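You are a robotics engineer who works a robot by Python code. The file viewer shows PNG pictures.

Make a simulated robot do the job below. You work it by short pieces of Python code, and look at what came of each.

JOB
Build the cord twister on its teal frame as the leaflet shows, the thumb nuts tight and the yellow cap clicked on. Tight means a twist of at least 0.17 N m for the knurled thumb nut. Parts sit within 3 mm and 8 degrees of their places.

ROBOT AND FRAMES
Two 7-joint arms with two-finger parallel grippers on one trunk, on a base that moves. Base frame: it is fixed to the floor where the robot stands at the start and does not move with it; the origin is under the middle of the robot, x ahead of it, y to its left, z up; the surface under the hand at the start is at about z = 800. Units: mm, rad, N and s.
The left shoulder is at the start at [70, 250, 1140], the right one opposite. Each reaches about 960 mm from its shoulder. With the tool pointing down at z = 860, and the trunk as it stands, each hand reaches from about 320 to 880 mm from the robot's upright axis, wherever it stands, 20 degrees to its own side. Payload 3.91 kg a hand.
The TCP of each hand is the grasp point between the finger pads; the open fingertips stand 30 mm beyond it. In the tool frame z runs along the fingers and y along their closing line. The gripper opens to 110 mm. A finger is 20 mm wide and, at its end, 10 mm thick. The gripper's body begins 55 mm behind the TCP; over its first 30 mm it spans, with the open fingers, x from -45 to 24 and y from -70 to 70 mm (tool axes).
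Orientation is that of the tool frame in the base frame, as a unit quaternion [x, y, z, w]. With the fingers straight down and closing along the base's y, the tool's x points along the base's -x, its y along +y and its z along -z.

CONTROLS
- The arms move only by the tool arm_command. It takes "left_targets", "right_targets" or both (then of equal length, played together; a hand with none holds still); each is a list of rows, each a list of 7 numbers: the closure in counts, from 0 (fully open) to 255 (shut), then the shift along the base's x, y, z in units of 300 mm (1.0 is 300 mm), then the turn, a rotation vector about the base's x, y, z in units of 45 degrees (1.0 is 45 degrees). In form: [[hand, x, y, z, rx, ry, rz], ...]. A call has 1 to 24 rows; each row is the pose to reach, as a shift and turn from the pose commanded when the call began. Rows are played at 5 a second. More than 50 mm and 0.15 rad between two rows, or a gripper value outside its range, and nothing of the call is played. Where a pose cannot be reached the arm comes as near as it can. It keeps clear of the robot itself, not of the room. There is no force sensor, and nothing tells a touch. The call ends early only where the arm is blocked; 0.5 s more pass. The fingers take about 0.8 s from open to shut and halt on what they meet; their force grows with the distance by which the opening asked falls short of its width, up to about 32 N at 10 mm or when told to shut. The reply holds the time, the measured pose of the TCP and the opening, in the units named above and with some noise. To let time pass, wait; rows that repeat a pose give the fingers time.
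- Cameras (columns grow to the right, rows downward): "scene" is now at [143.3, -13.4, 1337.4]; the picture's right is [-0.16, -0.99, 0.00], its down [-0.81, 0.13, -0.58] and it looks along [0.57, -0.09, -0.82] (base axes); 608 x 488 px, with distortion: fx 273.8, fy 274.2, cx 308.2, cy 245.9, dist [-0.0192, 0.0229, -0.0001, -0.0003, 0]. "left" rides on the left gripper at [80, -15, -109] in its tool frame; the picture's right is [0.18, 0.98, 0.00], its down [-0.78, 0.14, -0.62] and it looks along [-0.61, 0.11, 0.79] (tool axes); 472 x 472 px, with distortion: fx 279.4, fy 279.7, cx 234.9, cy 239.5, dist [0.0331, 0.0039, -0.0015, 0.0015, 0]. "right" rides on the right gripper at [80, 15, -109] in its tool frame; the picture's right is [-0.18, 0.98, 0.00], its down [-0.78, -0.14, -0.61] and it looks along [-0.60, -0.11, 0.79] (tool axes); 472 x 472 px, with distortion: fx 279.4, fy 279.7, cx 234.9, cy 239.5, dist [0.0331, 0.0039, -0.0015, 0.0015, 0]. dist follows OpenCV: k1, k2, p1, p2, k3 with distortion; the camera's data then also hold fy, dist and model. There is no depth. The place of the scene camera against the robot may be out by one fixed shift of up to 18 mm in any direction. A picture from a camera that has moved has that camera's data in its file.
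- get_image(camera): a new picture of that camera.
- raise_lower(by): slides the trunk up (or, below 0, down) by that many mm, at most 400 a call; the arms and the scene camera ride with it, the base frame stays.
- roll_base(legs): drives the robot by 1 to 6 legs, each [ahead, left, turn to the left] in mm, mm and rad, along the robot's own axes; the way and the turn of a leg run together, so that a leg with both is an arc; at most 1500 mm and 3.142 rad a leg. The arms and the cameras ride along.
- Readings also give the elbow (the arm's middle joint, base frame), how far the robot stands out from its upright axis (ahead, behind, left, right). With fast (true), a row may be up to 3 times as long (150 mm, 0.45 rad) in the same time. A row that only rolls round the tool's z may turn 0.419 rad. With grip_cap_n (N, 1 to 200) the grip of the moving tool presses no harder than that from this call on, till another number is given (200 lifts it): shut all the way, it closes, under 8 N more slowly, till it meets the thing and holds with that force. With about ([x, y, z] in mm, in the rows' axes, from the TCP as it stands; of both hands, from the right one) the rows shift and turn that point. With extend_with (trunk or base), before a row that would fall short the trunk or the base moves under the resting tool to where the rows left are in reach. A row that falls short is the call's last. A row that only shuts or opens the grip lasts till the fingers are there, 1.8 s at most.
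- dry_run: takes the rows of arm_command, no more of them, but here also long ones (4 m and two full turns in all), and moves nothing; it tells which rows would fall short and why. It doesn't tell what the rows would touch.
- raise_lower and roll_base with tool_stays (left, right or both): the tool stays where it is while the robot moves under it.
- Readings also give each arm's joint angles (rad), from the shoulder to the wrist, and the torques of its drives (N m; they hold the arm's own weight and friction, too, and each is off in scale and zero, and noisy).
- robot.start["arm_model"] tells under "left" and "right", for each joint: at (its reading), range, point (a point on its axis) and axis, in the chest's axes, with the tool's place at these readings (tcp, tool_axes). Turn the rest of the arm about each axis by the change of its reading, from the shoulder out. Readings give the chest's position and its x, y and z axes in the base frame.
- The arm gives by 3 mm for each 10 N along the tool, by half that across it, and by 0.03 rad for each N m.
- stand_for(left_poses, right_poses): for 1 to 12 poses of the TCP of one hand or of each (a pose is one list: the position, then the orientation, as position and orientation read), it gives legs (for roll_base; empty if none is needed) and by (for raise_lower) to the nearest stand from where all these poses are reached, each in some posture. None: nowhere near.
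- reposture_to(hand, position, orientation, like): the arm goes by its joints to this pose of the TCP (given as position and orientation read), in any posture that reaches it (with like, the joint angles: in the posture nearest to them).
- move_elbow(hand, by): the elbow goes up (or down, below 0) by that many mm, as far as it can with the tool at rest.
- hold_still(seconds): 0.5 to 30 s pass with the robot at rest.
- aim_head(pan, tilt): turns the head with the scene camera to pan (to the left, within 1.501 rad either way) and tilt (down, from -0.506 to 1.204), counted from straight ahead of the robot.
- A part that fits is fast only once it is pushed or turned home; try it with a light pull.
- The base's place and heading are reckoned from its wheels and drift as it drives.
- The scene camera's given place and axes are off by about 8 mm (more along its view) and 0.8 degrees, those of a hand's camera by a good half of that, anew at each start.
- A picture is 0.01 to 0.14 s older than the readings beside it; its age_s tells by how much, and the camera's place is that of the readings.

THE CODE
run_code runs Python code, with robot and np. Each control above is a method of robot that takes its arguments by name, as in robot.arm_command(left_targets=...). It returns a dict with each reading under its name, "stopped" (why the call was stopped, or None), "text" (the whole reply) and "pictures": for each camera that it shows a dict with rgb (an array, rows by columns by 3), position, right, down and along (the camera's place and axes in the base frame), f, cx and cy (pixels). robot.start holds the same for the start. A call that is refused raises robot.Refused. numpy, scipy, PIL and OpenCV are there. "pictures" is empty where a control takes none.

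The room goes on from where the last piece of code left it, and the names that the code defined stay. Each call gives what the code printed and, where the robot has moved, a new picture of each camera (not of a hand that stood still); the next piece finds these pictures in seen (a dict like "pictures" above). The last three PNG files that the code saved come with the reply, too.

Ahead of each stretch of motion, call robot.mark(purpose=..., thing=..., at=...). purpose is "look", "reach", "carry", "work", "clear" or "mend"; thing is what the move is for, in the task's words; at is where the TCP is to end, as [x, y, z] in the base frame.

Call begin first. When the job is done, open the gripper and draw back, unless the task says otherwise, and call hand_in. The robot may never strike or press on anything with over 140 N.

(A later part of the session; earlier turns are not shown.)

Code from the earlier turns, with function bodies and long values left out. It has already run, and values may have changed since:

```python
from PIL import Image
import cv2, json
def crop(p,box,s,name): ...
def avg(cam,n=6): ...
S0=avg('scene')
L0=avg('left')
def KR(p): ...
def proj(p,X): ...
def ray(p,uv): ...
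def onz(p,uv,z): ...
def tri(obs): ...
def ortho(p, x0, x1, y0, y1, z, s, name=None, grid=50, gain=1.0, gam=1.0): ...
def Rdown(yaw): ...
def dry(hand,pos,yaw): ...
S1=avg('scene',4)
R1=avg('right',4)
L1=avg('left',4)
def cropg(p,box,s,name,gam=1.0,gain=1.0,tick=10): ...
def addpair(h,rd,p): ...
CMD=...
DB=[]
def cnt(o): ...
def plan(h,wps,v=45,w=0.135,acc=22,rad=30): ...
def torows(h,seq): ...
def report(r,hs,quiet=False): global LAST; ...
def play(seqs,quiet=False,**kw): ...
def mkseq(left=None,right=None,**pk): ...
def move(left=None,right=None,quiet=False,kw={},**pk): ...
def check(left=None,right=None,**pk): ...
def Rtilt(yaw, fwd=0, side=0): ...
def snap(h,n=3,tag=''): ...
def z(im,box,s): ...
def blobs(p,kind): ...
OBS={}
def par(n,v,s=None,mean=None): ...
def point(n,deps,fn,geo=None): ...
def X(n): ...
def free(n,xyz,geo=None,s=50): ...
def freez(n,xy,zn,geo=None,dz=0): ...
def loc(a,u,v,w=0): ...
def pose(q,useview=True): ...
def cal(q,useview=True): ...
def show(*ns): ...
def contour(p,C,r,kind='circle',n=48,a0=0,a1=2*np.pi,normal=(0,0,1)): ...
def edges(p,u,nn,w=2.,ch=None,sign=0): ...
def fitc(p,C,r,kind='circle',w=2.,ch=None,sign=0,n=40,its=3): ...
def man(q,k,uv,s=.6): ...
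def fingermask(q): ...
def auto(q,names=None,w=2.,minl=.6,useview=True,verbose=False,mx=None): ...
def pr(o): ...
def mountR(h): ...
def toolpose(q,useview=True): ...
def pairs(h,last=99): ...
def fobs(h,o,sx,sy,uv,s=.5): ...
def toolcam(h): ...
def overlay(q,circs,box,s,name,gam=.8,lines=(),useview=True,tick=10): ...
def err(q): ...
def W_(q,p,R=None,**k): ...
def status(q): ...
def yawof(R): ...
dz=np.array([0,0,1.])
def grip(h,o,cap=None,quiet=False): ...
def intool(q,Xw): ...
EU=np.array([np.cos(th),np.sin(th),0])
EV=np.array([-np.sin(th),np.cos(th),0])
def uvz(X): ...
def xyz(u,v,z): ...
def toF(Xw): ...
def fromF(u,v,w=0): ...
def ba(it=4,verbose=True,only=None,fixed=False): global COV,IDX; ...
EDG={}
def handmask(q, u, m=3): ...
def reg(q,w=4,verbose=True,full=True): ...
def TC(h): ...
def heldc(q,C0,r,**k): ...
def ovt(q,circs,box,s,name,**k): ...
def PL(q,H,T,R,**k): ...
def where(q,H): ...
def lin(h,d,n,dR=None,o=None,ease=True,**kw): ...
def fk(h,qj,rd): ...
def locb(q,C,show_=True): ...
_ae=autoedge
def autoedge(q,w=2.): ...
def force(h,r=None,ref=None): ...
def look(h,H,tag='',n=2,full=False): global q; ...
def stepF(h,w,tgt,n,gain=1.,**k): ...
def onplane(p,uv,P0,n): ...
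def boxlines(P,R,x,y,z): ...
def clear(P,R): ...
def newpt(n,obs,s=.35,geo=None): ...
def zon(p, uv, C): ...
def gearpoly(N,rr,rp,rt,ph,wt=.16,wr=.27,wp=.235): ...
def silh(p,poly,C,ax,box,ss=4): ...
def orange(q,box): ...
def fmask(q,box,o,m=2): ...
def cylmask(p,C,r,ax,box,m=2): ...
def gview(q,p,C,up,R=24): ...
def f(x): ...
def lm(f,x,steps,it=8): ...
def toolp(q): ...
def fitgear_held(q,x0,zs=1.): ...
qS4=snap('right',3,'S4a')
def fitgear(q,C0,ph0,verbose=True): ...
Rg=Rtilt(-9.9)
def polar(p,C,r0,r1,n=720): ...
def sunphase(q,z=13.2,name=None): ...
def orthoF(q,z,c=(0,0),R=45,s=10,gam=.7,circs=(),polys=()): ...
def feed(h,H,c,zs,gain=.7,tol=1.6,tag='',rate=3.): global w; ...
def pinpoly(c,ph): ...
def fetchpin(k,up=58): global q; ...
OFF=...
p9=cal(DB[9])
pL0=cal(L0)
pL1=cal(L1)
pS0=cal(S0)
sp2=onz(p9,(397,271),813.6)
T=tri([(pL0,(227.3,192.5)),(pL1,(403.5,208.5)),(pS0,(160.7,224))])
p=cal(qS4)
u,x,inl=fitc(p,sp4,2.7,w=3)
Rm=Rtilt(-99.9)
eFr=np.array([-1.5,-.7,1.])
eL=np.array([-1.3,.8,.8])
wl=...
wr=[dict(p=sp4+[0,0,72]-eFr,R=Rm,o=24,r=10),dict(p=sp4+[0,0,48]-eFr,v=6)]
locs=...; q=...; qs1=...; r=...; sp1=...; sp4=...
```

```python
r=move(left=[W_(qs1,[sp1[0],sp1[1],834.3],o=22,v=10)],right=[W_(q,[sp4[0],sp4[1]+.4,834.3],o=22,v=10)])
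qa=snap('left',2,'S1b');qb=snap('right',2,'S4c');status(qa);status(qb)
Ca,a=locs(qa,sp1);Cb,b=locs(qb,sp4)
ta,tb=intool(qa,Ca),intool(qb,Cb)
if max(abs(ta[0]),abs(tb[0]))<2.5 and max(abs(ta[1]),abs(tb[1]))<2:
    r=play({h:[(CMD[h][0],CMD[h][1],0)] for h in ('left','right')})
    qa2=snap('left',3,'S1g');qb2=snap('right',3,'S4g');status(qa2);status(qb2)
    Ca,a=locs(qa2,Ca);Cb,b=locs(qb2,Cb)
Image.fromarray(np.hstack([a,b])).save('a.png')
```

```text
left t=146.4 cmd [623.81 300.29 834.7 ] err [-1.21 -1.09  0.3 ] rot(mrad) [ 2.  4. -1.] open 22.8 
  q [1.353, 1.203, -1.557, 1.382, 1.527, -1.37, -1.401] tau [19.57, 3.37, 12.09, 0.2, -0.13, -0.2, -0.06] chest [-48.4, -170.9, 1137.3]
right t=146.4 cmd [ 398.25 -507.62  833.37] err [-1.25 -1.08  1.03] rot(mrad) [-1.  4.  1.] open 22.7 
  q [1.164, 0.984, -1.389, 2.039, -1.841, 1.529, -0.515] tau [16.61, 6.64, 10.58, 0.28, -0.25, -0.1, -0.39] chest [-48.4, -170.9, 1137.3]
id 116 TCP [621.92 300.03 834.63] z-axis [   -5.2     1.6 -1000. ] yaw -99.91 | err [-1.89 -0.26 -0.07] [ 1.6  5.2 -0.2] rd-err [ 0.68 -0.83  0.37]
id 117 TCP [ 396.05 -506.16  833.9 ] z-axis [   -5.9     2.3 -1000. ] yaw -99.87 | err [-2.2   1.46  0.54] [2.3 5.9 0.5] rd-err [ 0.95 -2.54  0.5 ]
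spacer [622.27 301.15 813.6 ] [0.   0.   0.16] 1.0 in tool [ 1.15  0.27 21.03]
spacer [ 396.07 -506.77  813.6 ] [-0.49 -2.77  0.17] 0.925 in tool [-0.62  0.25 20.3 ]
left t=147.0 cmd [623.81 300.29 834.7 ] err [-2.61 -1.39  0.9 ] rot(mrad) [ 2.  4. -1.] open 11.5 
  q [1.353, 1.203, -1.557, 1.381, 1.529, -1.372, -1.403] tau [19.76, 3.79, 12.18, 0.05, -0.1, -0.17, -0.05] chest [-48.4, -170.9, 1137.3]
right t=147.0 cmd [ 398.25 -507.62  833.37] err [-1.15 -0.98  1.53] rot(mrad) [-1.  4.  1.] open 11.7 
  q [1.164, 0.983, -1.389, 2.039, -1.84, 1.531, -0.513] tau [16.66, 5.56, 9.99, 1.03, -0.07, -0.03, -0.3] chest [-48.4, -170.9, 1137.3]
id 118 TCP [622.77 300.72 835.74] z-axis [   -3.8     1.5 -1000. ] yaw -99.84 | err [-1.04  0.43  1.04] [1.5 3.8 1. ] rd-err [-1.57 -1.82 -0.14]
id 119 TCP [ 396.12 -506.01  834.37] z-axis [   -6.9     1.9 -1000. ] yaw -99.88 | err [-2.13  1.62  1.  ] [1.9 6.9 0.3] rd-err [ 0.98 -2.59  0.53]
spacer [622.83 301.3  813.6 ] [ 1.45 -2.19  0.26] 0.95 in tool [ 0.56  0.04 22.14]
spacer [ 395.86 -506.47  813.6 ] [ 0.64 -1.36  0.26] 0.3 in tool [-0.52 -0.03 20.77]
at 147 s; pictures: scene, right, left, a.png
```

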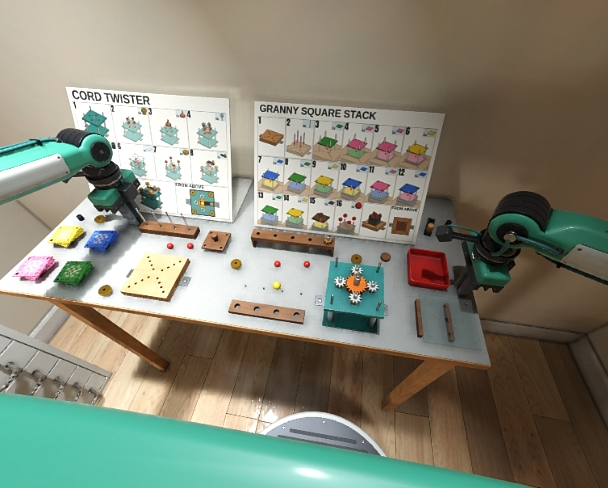

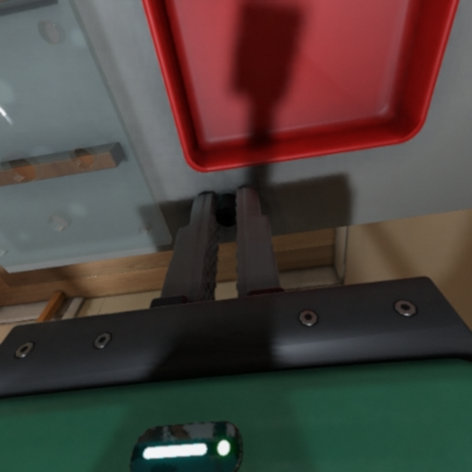

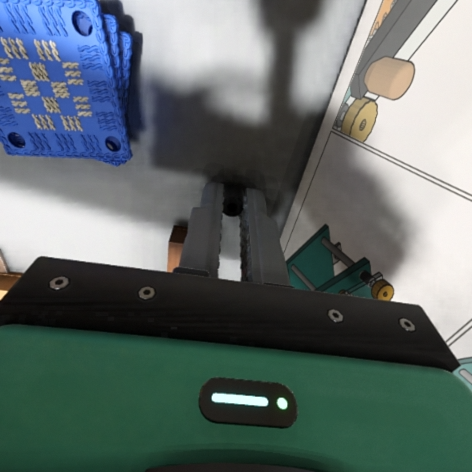

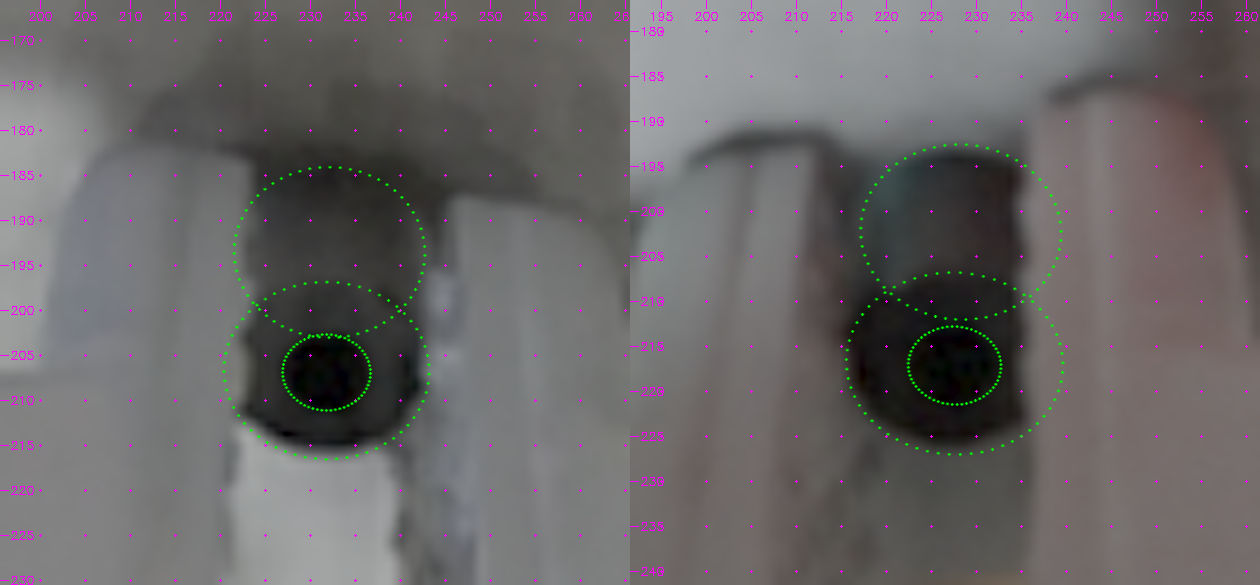

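```python
HSl=np.array([.8,.1,36.5]);HSr=np.array([-.6,-.35,35.5])
STUD={'FL':(1,1),'FR':(1,-1),'NL':(-1,1),'NR':(-1,-1)}
SL={}
for nm,(a,b) in STUD.items():
    for z_ in (5,11,17,23,27):
        n='t%s%d'%(nm,z_);point(n,['F','Fs'],lambda F,s,a=a,b=b,z_=z_:loc(F,a*s[0],b*s[0],z_));SL[n]=(nm,z_)
SMIN={k:0 for k in STUD};SR=2.45
def autostud(q,w=1.5,verbose=False):
    p=cal(q);c=0
    for n,(nm,z_) in SL.items():
        OBS.pop((q['id'],n),None)
        if z_<SMIN[nm]: continue
        C=X(n);v=C-p['position'];D=np.linalg.norm(v)
        if v@p['along']<40 or D>330: continue
        s=np.cross(v,dz);
        if np.linalg.norm(s)/D<.2: continue
        s/=np.linalg.norm(s);zz=np.linspace(-1.5,1.5,5)[:,None]*dz
        U=proj(p,C+zz);tt=U[-1]-U[0];tt/=np.linalg.norm(tt);nn=np.array([tt[1],-tt[0]])
        A=proj(p,C+zz+s*SR);B=proj(p,C+zz-s*SR)
        if min(A.min(),B.min())<6 or max(A.max(),B.max())>465 or any(handmask(q,u,3) for u in (A[0],A[-1],B[0],B[-1])): continue
        sg=np.sign((A[2]-B[2])@nn);nn=nn*sg
        da,ga=edges(p,A,np.tile(nn,(5,1)),w);db,gb=edges(p,B,np.tile(nn,(5,1)),w)
        dw=np.mean(da)-np.mean(db)
        ok=min(ga.min(),gb.min())>5 and da.std()<.25 and db.std()<.25 and abs(dw)<.7
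        if verbose: print(n,round(np.mean(da+db)/2,2),round(dw,2),ga.min().round(),gb.min().round(),ok)
        if ok: OBS[(q['id'],n)]=(U[2]+nn*np.mean(da+db)/2,.3,nn);c+=1
    return c
def autoedge(q,w=2.):
    n=_ae(q,w) if USEEDGE else 0
    for k in EDG:
        if (q['id'],k) in OBS: v=OBS[(q['id'],k)];OBS[(q['id'],k)]=(v[0],.5,v[2])
    return n+autostud(q,min(w,2))
USEEDGE=True
for i in (15,17,24,30,39,50,56,60,62,64,71,76,83,97,105): print(i,autostud(DB[i]),end='; ')
ba(3);show('F','Fs','Fa','c_left','c_right')
T=fromF(-42,-42,44)-Rm.apply(HSr)-eFr
robot.mark(purpose='carry',thing='spacer',at=(T-[0,0,44]).round().tolist())
wr=[dict(p=CMD['right'][0]+[0,0,150],r=60),dict(p=T+[0,0,32],r=16),dict(p=T+[0,0,10],r=0),dict(p=T,v=6)]
r=check(right=wr)
if 'every row' in r['text']:
    r=move(right=wr);w=look('right',HSr,'S4d',3)
    def studov(q,nm,H,name='a.png'):
        C=X('s'+nm);Hb=where(q,H);return overlay(q,[(C,2.45),(C-30*dz,2.45),(Hb,6.1),(Hb,2.7),(Hb+15*dz,2.7),(Hb+15*dz,6.1)],(195,150,265,235),9,name,gam=.5,tick=5)
    studov(q,'NR',HSr)
```

```text
15 6; 17 8; 24 13; 30 7; 39 7; 50 5; 56 3; 60 7; 62 5; 64 7; 71 7; 76 11; 83 7; 97 10; 105 9; BA obs 1496 rms 0.219 big []
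F [ 363.85 -259.15  875.87   -9.82] +- [0.16 0.15 0.27 0.04]
Fs [41.95 30.  ] +- [0.04 0.7 ]
Fa [54.76] +- [0.05]
c_left [ 1.63  1.41 -1.74  2.    1.93 -2.96] +- [0.17 0.22 0.28 0.56 0.5  0.54]
c_right [ 3.09 -3.75  6.5   1.4   1.69  0.32] +- [0.23 0.29 0.34 0.82 0.7  0.76]
12 rows: every row is in reach
right t=149.9 cmd [ 317.25 -292.14  954.37] err [-1.05  0.34  0.33] rot(mrad) [-1.  2. -1.] open 11.7 
  q [1.428, 0.508, -1.421, 2.276, -1.616, 1.712, 0.201] tau [18.47, 1.96, 9.82, -0.51, -0.24, -0.12, -0.25] chest [-47.7, -170.2, 1141.7]
S4d id 120 in F [-41.13 -40.76  42.01] tilt [-1. -1.] yaw -99.9 err [-0.38  0.41 -0.99] marks 21 open 11.7 tau [18.47, 1.96, 9.82, -0.51]
at 150 s; pictures: scene, right, a.png
```

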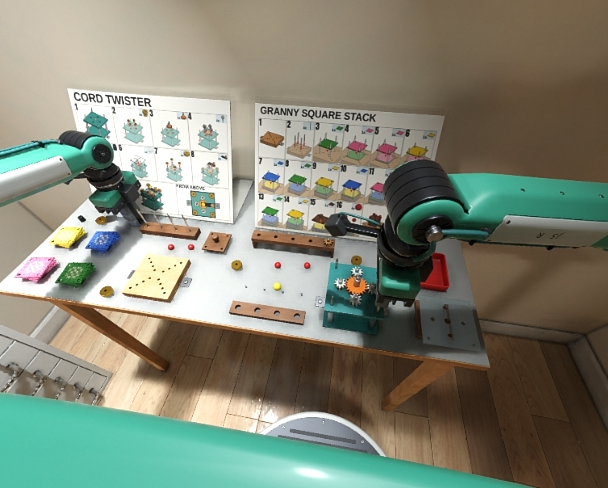

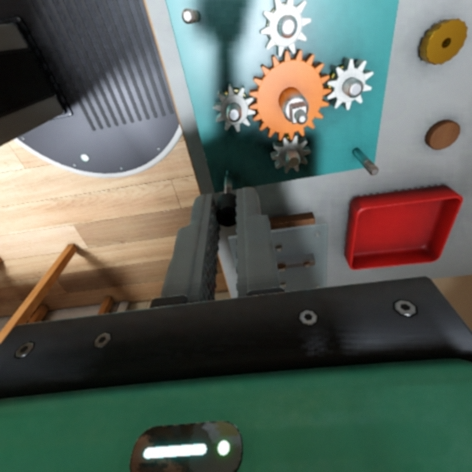

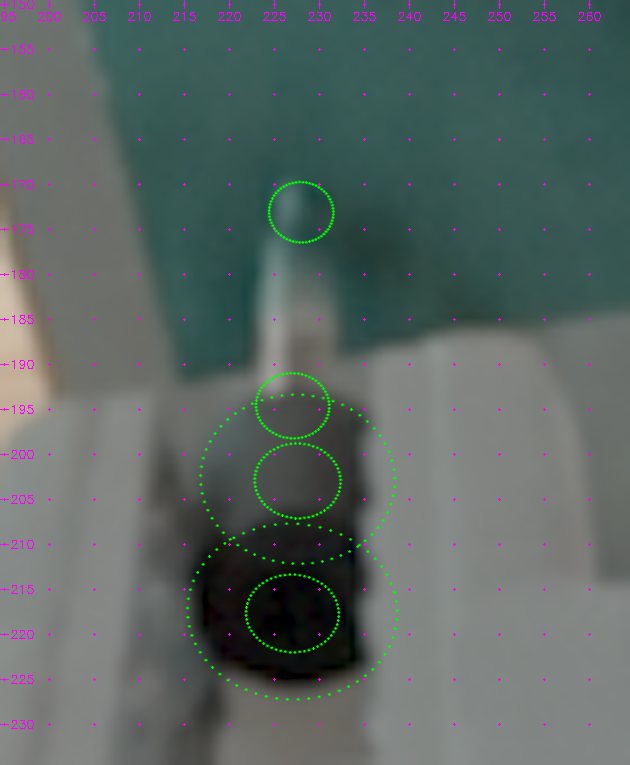

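```python
def approach(h,H,c,z1,z2,tol=.55,tag='',maxn=3,g0=.55):
    # come down to z1, and keep correcting on the way to z2 until the lateral error is small
    global w
    stepF(h,w,[c[0],c[1],z1],max(2,int(np.ceil((w[2]-z1)/3.5))),gain=g0);w=look(h,H,tag)
    for i in range(maxn):
        if np.hypot(w[0]-c[0],w[1]-c[1])<tol: return True
        stepF(h,w,[c[0],c[1],max(z2,w[2]-1.2)],2,gain=.7);w=look(h,H,tag)
    return np.hypot(w[0]-c[0],w[1]-c[1])<tol
ok=approach('right',HSr,(-42,-42),34.5,32.3,tag='S4')
if ok: ok=feed('right',HSr,(-42,-42),[28],gain=.6,tol=1.2,tag='S4',rate=2)
studov(q,'NR',HSr);
```

```text
S4 id 121 in F [-41.34 -41.63  35.19] tilt [-3. -1.] yaw -99.9 err [-0.11  0.2  -0.3 ] marks 20 open 11.7 tau [17.95, 2.76, 9.64, -0.75]
S4 id 122 in F [-42.   -42.    34.33] tilt [-1. -2.] yaw -99.8 err [-0.39  0.14  0.04] marks 21 open 11.7 tau [17.36, 2.58, 8.67, 0.23]
S4 id 123 in F [-41.7  -41.65  28.08] tilt [-3. -2.] yaw -100.0 err [0.05 0.41 0.12] marks 19 open 11.7 tau [17.64, 2.13, 9.15, -0.1]
at 152 s; pictures: scene, right, a.png
```

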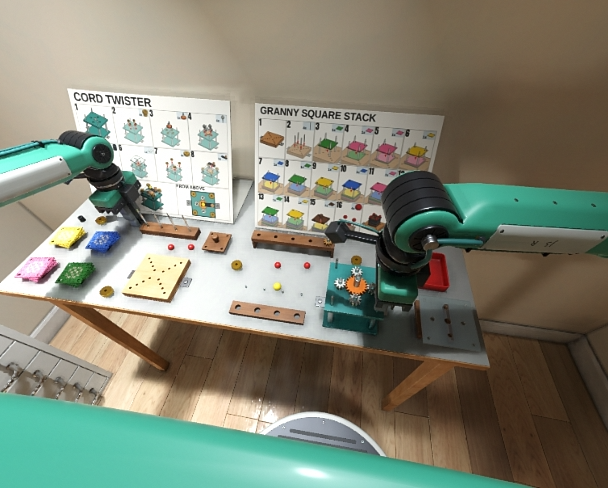

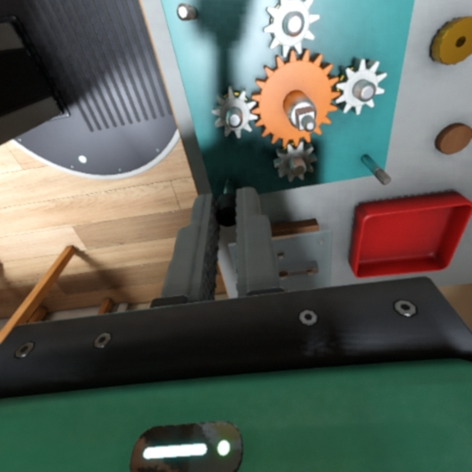

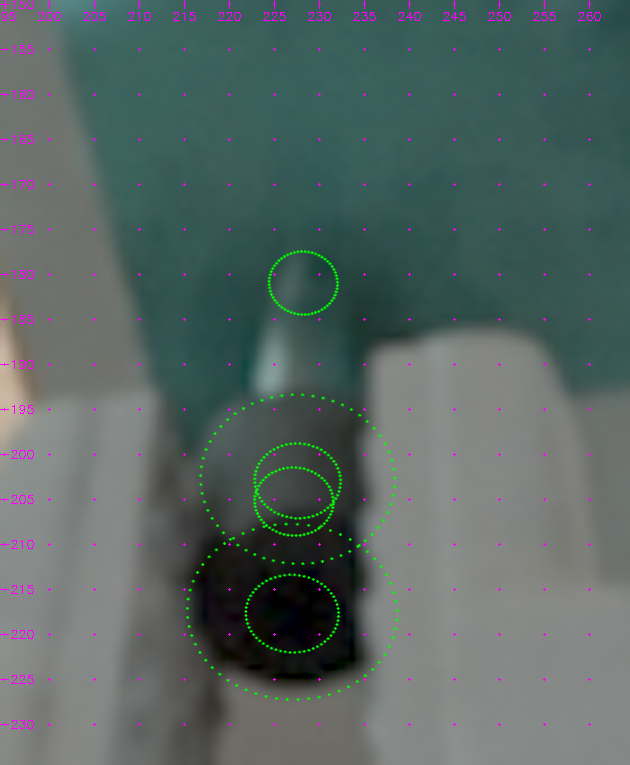

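```python
ok=feed('right',HSr,(-42,-42),[17,-.3],gain=.6,tol=1.6,tag='S4',rate=4)
studov(q,'NR',HSr);
```

```text
S4 id 124 in F [-42.21 -42.47  16.84] tilt [-2. -3.] yaw -99.9 err [-0.41 -0.07 -0.04] marks 19 open 11.7 tau [18.14, 2.03, 9.09, 0.07]
S4 id 125 in F [-41.8  -42.03   0.93] tilt [-4.  0.] yaw -99.9 err [-0.04 -0.09  1.19] marks 18 open 11.7 tau [17.3, 2.84, 8.7, 0.1]
at 155 s; pictures: scene, right, a.png
```

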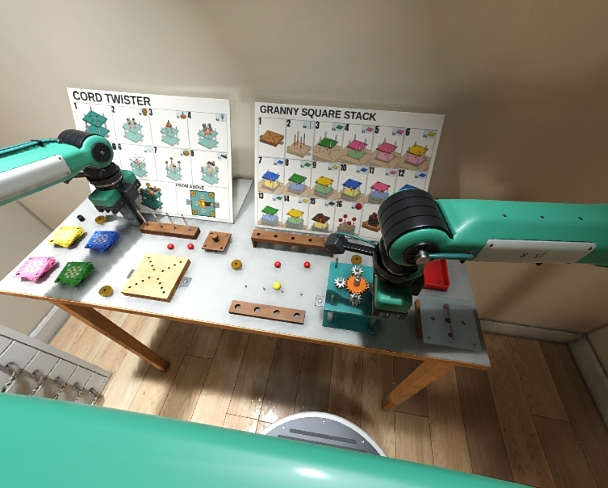

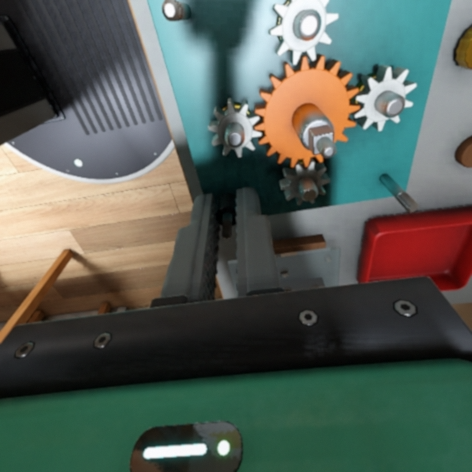

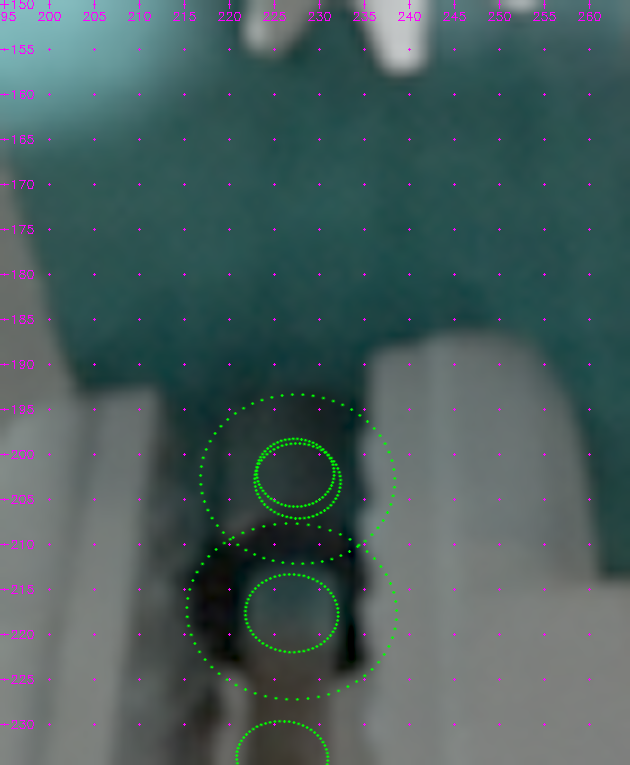

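```python
robot.mark(purpose='clear',thing='spacer',at=[317,-292,980])
r=grip('right',24,quiet=True);SMIN['NR']=17
sp3=X('sp3').copy();sp3[2]=813.6;print(sp3)
T=fromF(42,42,42)-Rg.apply(HSl)-eL
robot.mark(purpose='carry',thing='spacer',at=(T-[0,0,42]).round().tolist())
wr=[dict(p=CMD['right'][0]+[0,0,75],r=22),dict(p=[sp3[0]-40,sp3[1],975],R=Rg,r=50),dict(p=sp3+[0,0,66]-eFr,r=10),dict(p=sp3+[0,0,50]-eFr,v=8)]
wl=[dict(p=CMD['left'][0]+[0,0,90],r=20,v=30),dict(p=CMD['left'][0]+[-60,-30,165],r=40),dict(p=T+[0,0,38],R=Rg,r=18),dict(p=T+[0,0,10],r=0),dict(p=T,v=6)]
r=check(left=wl,right=wr)
if 'every row' in r['text']:
    r=move(left=wl,right=wr)
    qs3=snap('right',3,'S3a');reg(qs3,3,full=False);status(qs3);sp3,b=locs(qs3,sp3,'b.png')
    w=look('left',HSl,'S1d',3);studov(q,'FL',HSl)
```

```text
[ 594.94 -543.86  813.6 ]
21 rows: every row is in reach
left t=160.8 cmd [ 414.47 -225.96  953.57] err [0.83 1.16 0.33] rot(mrad) [3. 6. 1.] open 11.5 
  q [1.571, 0.408, -1.55, 1.977, 1.583, -1.593, 1.553] tau [24.38, -0.25, 11.86, -0.43, -0.02, -0.16, -0.07] chest [-47.8, -172.6, 1136.9]
right t=160.8 cmd [ 596.44 -543.16  862.6 ] err [-2.14 -0.54  0.5 ] rot(mrad) [-2.  0.  1.] open 23.9 
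  q [1.356, 0.665, -1.428, 1.346, -1.742, 1.539, -2.454] tau [25.38, 2.88, 10.65, -0.31, -0.21, -0.06, -0.28] chest [-47.8, -172.6, 1136.9]
['sp3'] edges 0 v [ 0.75  0.55  0.11 -0.34  0.44  0.07]
id 126 TCP [ 594.39 -542.83  864.05] z-axis [   -0.1    -0.6 -1000. ] yaw -9.99 | err [-2.06  0.34  1.45] [-0.6  0.1 -1.6] rd-err [-0.09 -0.87 -0.95]
spacer [ 594.94 -543.87  813.6 ] [-0.26 -2.73  0.13] 0.95 in tool [-0.73 -0.9  50.45]
S1d id 127 in F [43.38 43.84 40.07] tilt [-6.  4.] yaw -9.9 err [ 0.6   2.24 -1.13] marks 23 open 11.5 tau [24.38, -0.25, 11.86, -0.43]
at 161 s; pictures: scene, right, left, b.png, a.png
```

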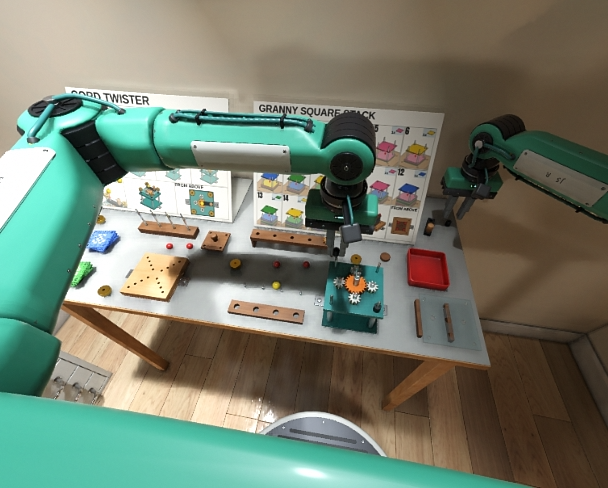

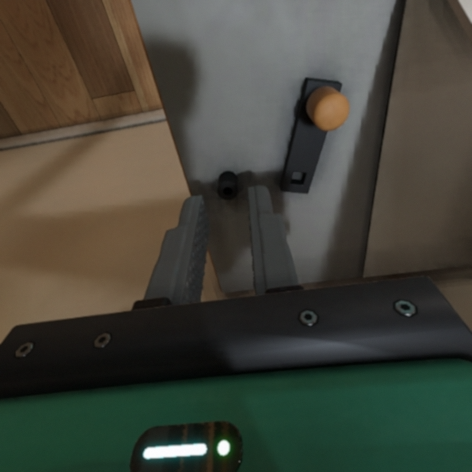

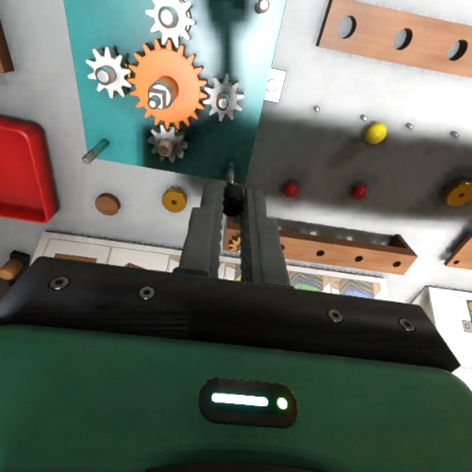

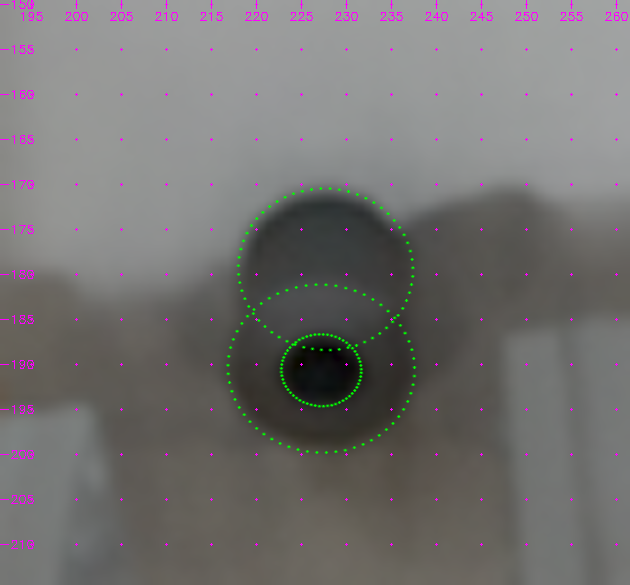

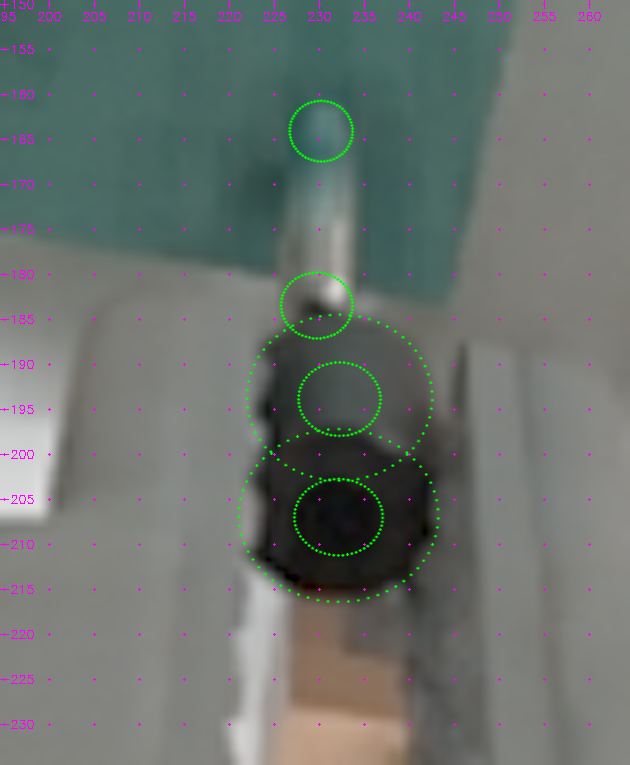

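```python
def putspacer(h,H,nm,tag):
    c=(42*STUD[nm][0],42*STUD[nm][1])
    ok=approach(h,H,c,35,32.3,tag=tag,tol=.6)
    if ok: ok=feed(h,H,c,[28],gain=.6,tol=1.3,tag=tag,rate=2)
    if ok: ok=feed(h,H,c,[17,0],gain=.6,tol=1.7,tag=tag,rate=4)
    studov(q,nm,H);return ok
ok=putspacer('left',HSl,'FL','S1');print(ok)
```

```text
S1 id 128 in F [41.65 42.12 36.61] tilt [-6.  5.] yaw -9.9 err [-0.47  1.65  0.48] marks 21 open 11.5 tau [24.71, -0.1, 11.99, -0.23]
S1 id 129 in F [41.32 41.83 28.26] tilt [-7.  3.] yaw -10.0 err [-1.    1.59  0.74] marks 22 open 11.5 tau [24.0, 0.55, 11.65, 0.22]
S1 id 130 in F [41.34 42.21 17.03] tilt [-5.  2.] yaw -9.9 err [-1.44  1.97  0.77] marks 22 open 11.5 tau [23.66, 0.02, 11.62, 1.06]
S1 id 131 in F [42.1  41.7   0.32] tilt [-7.  3.] yaw -10.0 err [-1.06  1.51  1.09] marks 20 open 11.5 tau [23.15, 0.67, 10.83, 0.31]
True
at 165 s; pictures: scene, left, a.png
```

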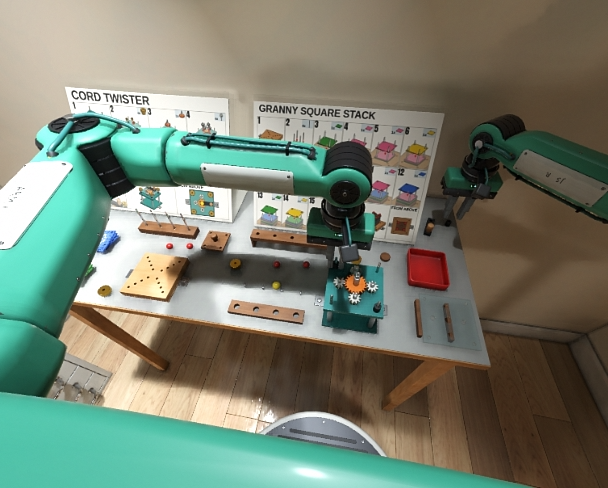

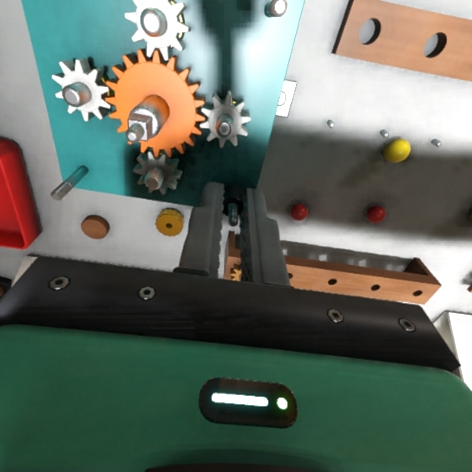

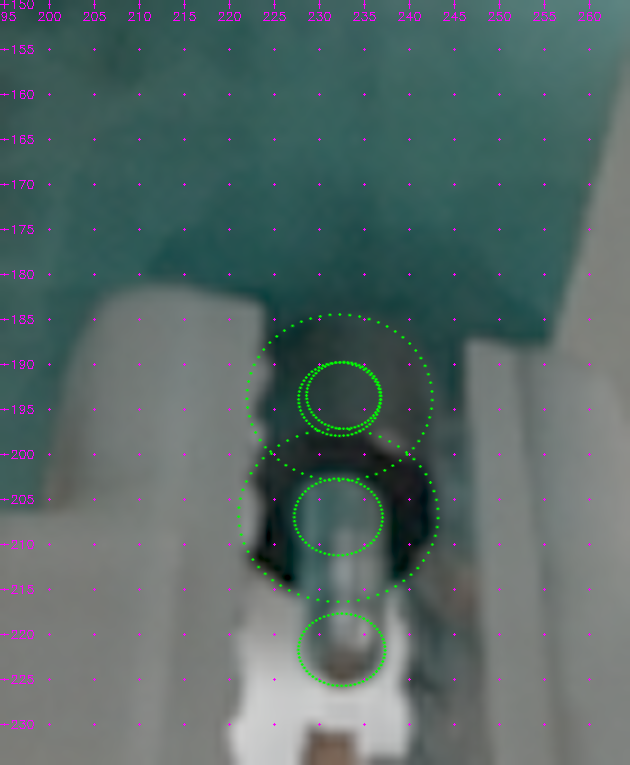

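```python
robot.mark(purpose='clear',thing='spacer',at=[413,-225,980])
r=grip('left',24,quiet=True);SMIN['FL']=17
robot.mark(purpose='reach',thing='spacer',at=[595,-544,834])
wl=[dict(p=CMD['left'][0]+[0,0,72],r=22),dict(p=[sp2[0]-25,sp2[1]-20,975],r=50),dict(p=sp2+[0,0,66]-eL,r=10),dict(p=sp2+[0,0,50]-eL,v=8)]
wr=[dict(p=np.array([sp3[0],sp3[1],834.3])-[-1.9,-.2,.8],v=8,o=22)]
r=check(left=wl,right=wr)
if 'every row' in r['text']:
    r=move(left=wl,right=wr)
    qs2=snap('left',3,'S2a');status(qs2);sp2,a=locs(qs2,sp2)
    qb=snap('right',3,'S3b');reg(qb,3,full=False);status(qb);Cb,b=locs(qb,sp3)
    Image.fromarray(np.hstack([a,b])).save('a.png')
```

```text
23 rows: every row is in reach
left t=171.4 cmd [635.1  461.27 862.8 ] err [-1.4   1.33 -0.7 ] rot(mrad) [-2.  0.  1.] open 24.3 
  q [1.398, 1.213, -1.559, 0.949, 1.611, -1.412, -0.283] tau [19.14, 3.89, 10.1, -0.32, -0.15, -0.18, -0.06] chest [-46.9, -171.0, 1140.0]
right t=171.4 cmd [ 596.84 -543.67  833.5 ] err [-2.14 -0.83  1.5 ] rot(mrad) [-6.  3. -1.] open 21.8 
  q [1.328, 0.654, -1.464, 1.316, -1.751, 1.482, -2.466] tau [24.1, 3.8, 10.46, 1.06, -0.08, -0.13, -0.26] chest [-46.9, -171.0, 1140.0]
id 132 TCP [633.36 464.61 861.78] z-axis [   -1.2    -1.9 -1000. ] yaw -9.96 | err [-1.74  3.34 -1.02] [-1.9  1.2 -1.1] rd-err [ 0.34 -2.01  0.32]
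spacer [635.91 463.36 813.6 ] [-0.   -0.    0.12] 1.0 in tool [-2.77 -0.7  48.18]
['sp3'] edges 0 v [ 0.51  0.29  0.04 -0.15  0.26  0.02]
id 133 TCP [ 594.91 -542.08  835.73] z-axis [   -0.4    -4.4 -1000. ] yaw -9.84 | err [-1.93  1.59  2.23] [-4.4  0.4  1. ] rd-err [-0.21 -2.42 -0.73]
spacer [ 594.94 -543.87  813.6 ] [0.   0.   0.09] 0.725 in tool [-0.32 -1.66 22.14]
at 171 s; pictures: scene, right, left, a.png
```

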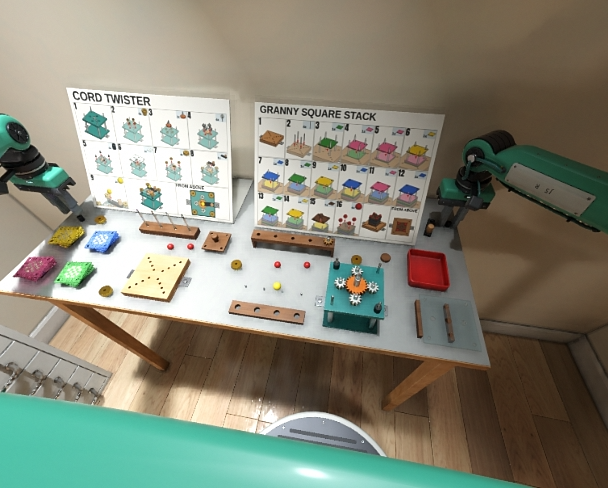

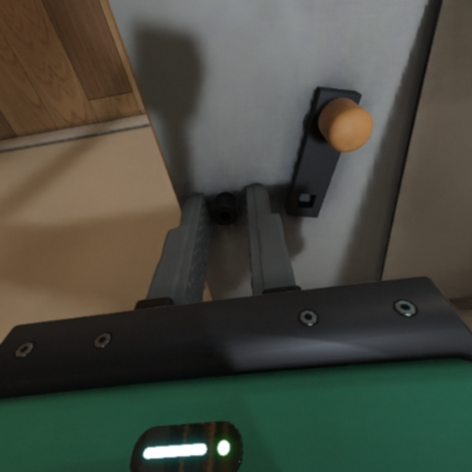

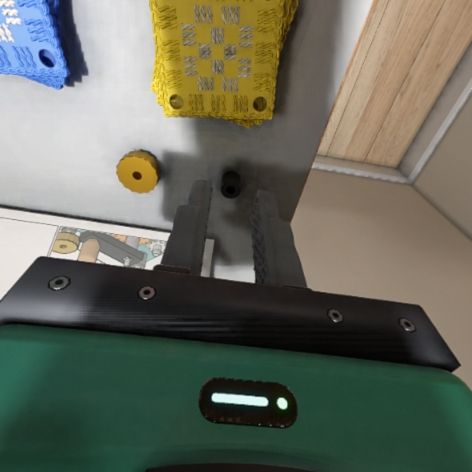

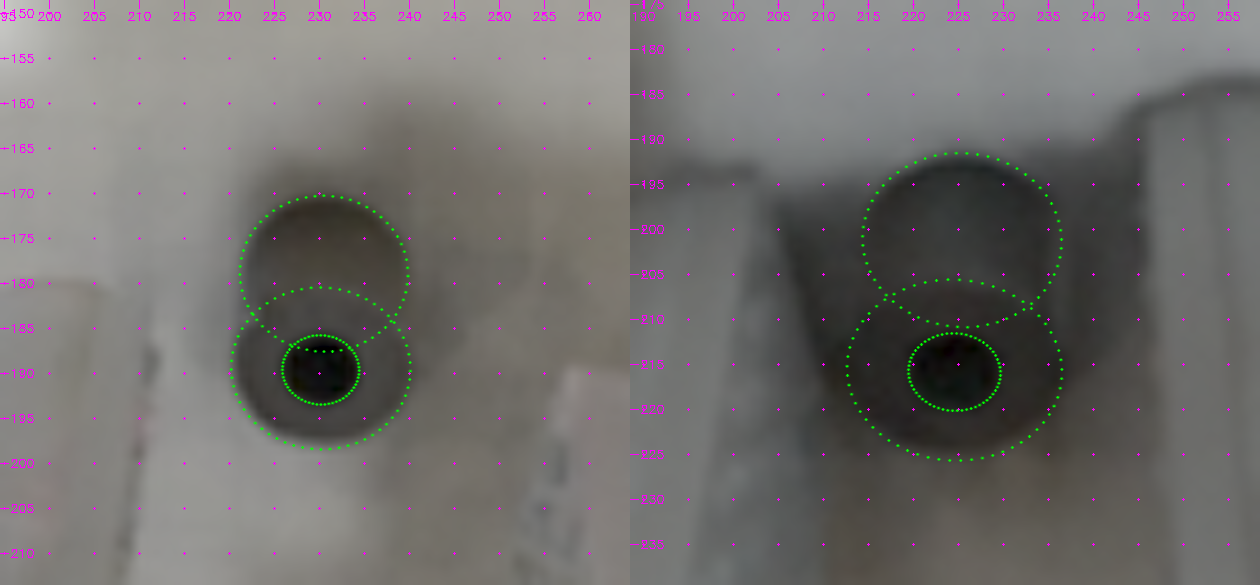

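```python
r=move(left=[dict(p=np.array([sp2[0],sp2[1],834.5])-[-1.6,2.3,-.3],o=22,v=10)],right=[dict(p=CMD['right'][0]+[-.1,-1.,-.5],o=17)],quiet=True)
qa=snap('left',2,'S2b');status(qa);Ca,a=locs(qa,sp2);ta=intool(qa,Ca)
if abs(ta[0])<2.5 and abs(ta[1])<2:
    r=play({h:[(CMD[h][0],CMD[h][1],0)] for h in ('left','right')})
    qa2=snap('left',3,'S2g');qb2=snap('right',4,'S3g');status(qa2);status(qb2)
    Ca,a=locs(qa2,Ca);Cb,b=locs(qb2,sp3)
Image.fromarray(np.hstack([a,b])).save('a.png')
```

```text
id 134 TCP [636.51 462.24 835.43] z-axis [   -0.7    -1.6 -1000. ] yaw -9.9 | err [-1.    1.18  0.63] [-1.6  0.7  0.1] rd-err [-0.01 -1.64  0.17]
spacer [636.88 463.88 813.6 ] [ 0.   -0.    0.13] 1.0 in tool [-0.09  1.71 21.82]
left t=173.3 cmd [637.51 461.06 834.8 ] err [-1.71  0.44  1.3 ] rot(mrad) [-6.  3. -1.] open 11.4 
  q [1.346, 1.185, -1.553, 0.911, 1.627, -1.368, -0.297] tau [19.93, 4.08, 9.73, -0.86, 0.02, -0.25, -0.1] chest [-46.9, -170.9, 1140.0]
right t=173.3 cmd [ 596.74 -544.67  833.  ] err [-1.84 -1.63  0.4 ] rot(mrad) [ 3.  6. -1.] open 11.8 
  q [1.326, 0.654, -1.461, 1.309, -1.744, 1.482, -2.475] tau [23.59, 3.23, 9.89, 0.85, -0.14, -0.11, -0.16] chest [-46.9, -170.9, 1140.0]
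id 135 TCP [637.41 463.12 834.88] z-axis [   -2.5    -4.6 -1000. ] yaw -9.89 | err [-0.1   2.07  0.08] [-4.6  2.5  0.2] rd-err [-1.61 -1.62  1.22]
id 136 TCP [ 596.14 -545.84  833.83] z-axis [   -4.8    -0.  -1000. ] yaw -9.81 | err [-0.61 -1.17  0.83] [-0.   4.8  1.6] rd-err [-1.24 -0.46 -0.43]
spacer [637.08 463.04 813.6 ] [-2.36 -1.87  0.24] 0.95 in tool [ 0.27 -0.04 21.28]
spacer [ 594.81 -545.78  813.6 ] [-1.83  1.95  0.17] 0.5 in tool [ 1.23 -0.15 20.24]
at 173 s; pictures: scene, right, left, a.png
```

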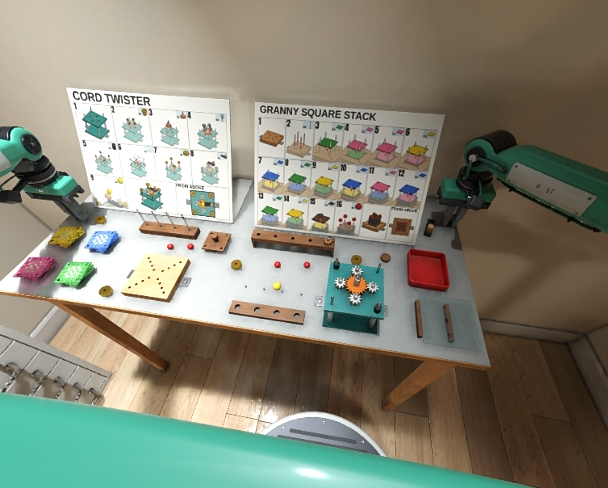

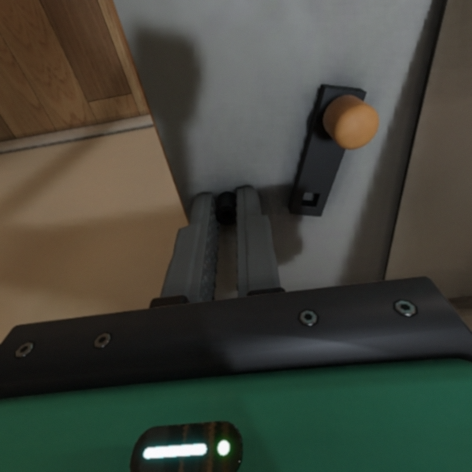

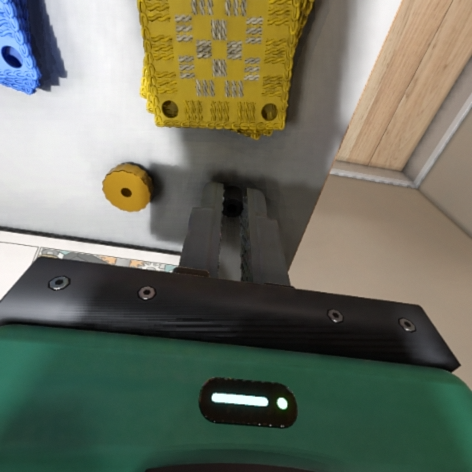

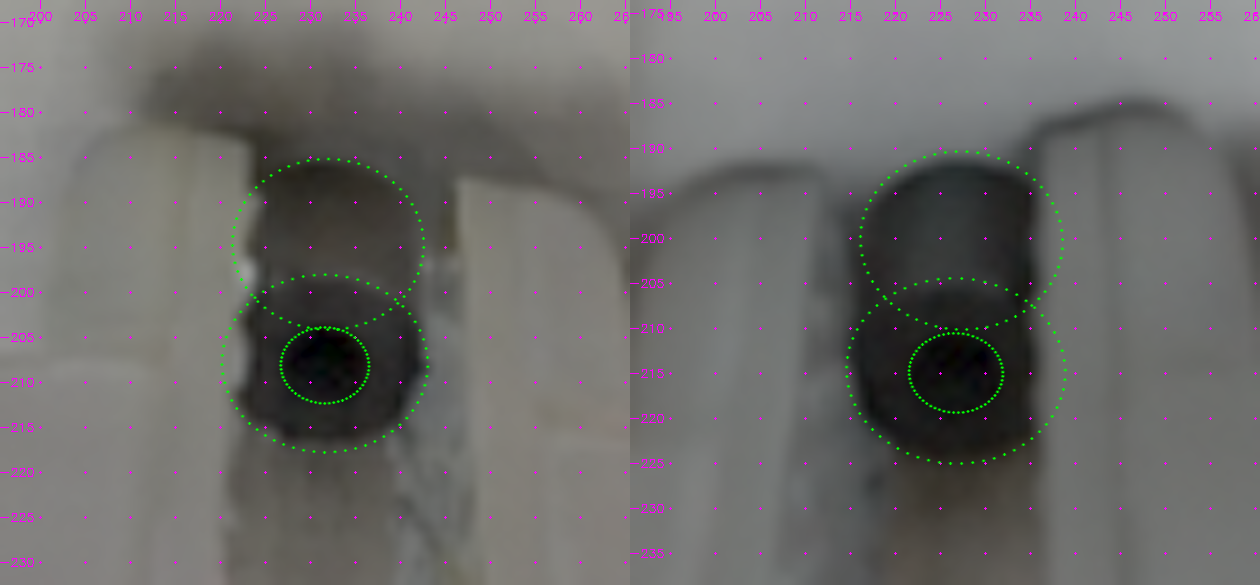

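```python
OFF|={'sp3'}
HSl=np.array([.1,0,36.5]);HSr=np.array([1.0,-.25,35.5])
eFr=np.array([-1.0,0,.2])
T=fromF(42,-42,42)-Rg.apply(HSr)-eFr
robot.mark(purpose='carry',thing='spacer',at=(T-[0,0,42]).round().tolist())
wr=[dict(p=CMD['right'][0]+[-10,0,120],r=50),dict(p=xyz(560,-400,990),r=60),dict(p=T+[0,0,36],r=18),dict(p=T+[0,0,10],r=0),dict(p=T,v=6)]
r=move(right=wr);w=look('right',HSr,'S3d',3)
ok=putspacer('right',HSr,'FR','S3');print(ok)
```

```text
right t=176.4 cmd [ 400.1  -307.62  953.17] err [-3.4  -2.48  1.63] rot(mrad) [-2.  4.  1.] open 11.8 
  q [1.44, 0.525, -1.408, 2.058, -1.627, 1.71, -1.604] tau [19.33, 1.6, 10.93, -0.48, -0.26, -0.2, -0.26] chest [-48.0, -169.5, 1140.1]
S3d id 137 in F [ 40.61 -43.99  43.65] tilt [-4. -2.] yaw -9.9 err [-2.57 -1.65  1.85] marks 20 open 11.8 tau [19.33, 1.6, 10.93, -0.48]
S3 id 138 in F [ 42.05 -41.46  33.95] tilt [-3. -2.] yaw -9.9 err [-1.71 -0.36  0.79] marks 17 open 11.8 tau [20.45, 1.06, 10.14, -0.36]
S3 id 139 in F [ 42.16 -41.9   28.11] tilt [-3. -4.] yaw -9.9 err [-1.58 -0.43  0.91] marks 15 open 11.8 tau [19.34, 1.87, 10.69, 0.03]
S3 id 140 in F [ 42.15 -41.61  16.89] tilt [-4. -2.] yaw -9.9 err [-1.38 -0.15  0.79] marks 14 open 11.8 tau [20.87, 2.89, 10.22, 0.45]
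S3 id 141 in F [ 42.08 -41.42   0.77] tilt [-4. -2.] yaw -9.9 err [-1.3   0.26  1.56] marks 14 open 11.8 tau [19.96, 0.87, 9.5, -0.89]
True
at 181 s; pictures: scene, right, a.png
```

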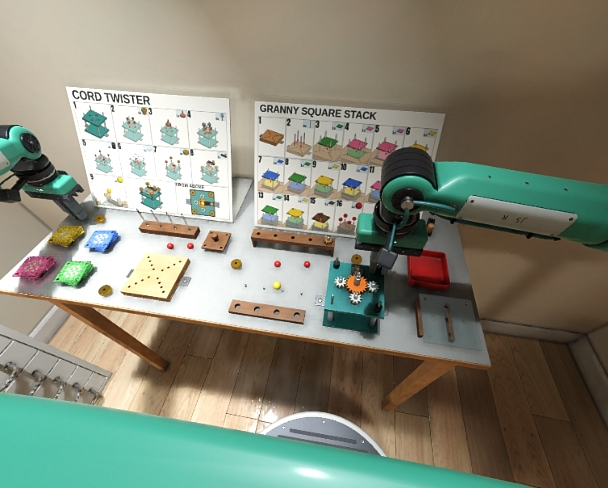

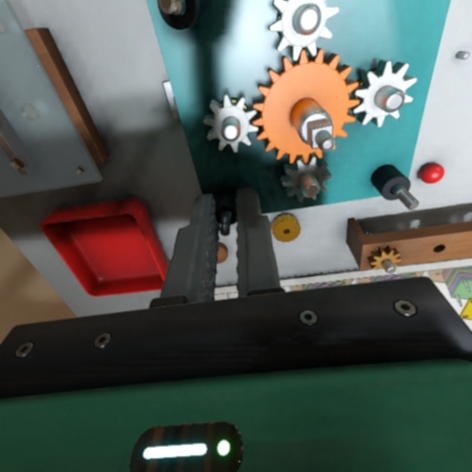

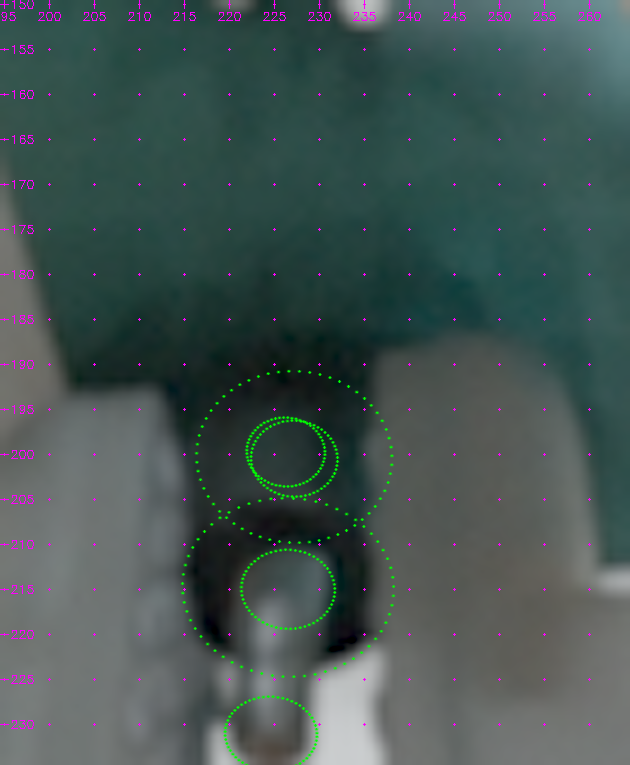

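```python
ba(2)
pa,pb,pc=cal(qS4),cal(DB[105]),cal(DB[60])
T1=tri([(pa,(379,81)),(pb,(76,183)),(pc,(94,214.5))]);print('FL corner',T1,uvz(T1[0]))
T2=tri([(pb,(53,56)),(pc,(22,92.5))]);print('NL corner',T2,uvz(T2[0]))
T3=tri([(pa,(359.5,63.3)),(pb,(62,171)),(pc,(76.3,207))]);print('FL hole',T3,uvz(T3[0]))
T4=tri([(pb,(39.7,69)),(pc,(16,111.5))]);print('NL hole',T4,uvz(T4[0]))
T5=tri([(pb,(37.5,122.5)),(pc,(36.7,167.3))]);print('L hole',T5,uvz(T5[0]))
zp=T3[0][2]
print('FR',uvz(onz(pa,(206.5,116),zp)),uvz(onz(pa,(218.3,94),zp)))
def orthoT(q,z,u0,v0,R=62,s=6,gam=1,lo=None):
    p=cal(q);g=np.arange(R,-R,-1/s);VV_,UU=np.meshgrid(g+v0,g+u0)
    P=UU[...,None]*EU+VV_[...,None]*EV+z*dz;uv=proj(p,P).astype(np.float32)
    im=cv2.remap(q['f32'],uv[...,0],uv[...,1],cv2.INTER_CUBIC)
    a,b=lo or np.percentile(im[im.sum(2)>0],[3,97]);im=(255*np.clip((im-a)/(b-a),0,1)**gam).astype(np.uint8)
    for k in range(-60,61,10):
        for l in range(-60,61,10): cv2.circle(im,(int((R-l)*s),int((R-k)*s)),1,(255,0,255),-1)
    return im
Image.fromarray(np.hstack([orthoT(DB[i],zp,391,-390) for i in (105,114)])).save('a.png')
```

```text
BA obs 1804 rms 0.212 big []
FL corner (array([ 380.47, -405.64,  815.88]), [[-0.0, 0.6], [0.5, 0.1], [-0.6, -0.2]]) [ 443.96 -334.96  815.88]
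NL corner (array([ 276.87, -388.31,  813.32]), [[0.1, -0.1], [-0.0, 0.1]]) [ 338.93 -335.52  813.32]
FL hole (array([ 367.84, -415.4 ,  815.62]), [[0.5, 1.5], [-0.4, -0.4], [-0.2, -0.5]]) [ 433.17 -346.73  815.62]
NL hole (array([ 285.27, -400.01,  816.77]), [[-0.1, 0.1], [0.0, -0.2]]) [ 349.2  -345.62  816.77]
L hole (array([ 324.41, -418.62,  817.16]), [[-0.3, 0.5], [0.1, -0.5]]) [ 390.92 -357.29  817.16]
FR [ 443.51 -440.74  815.62] [ 432.53 -430.52  815.62]
at 181 s; pictures: a.png
```

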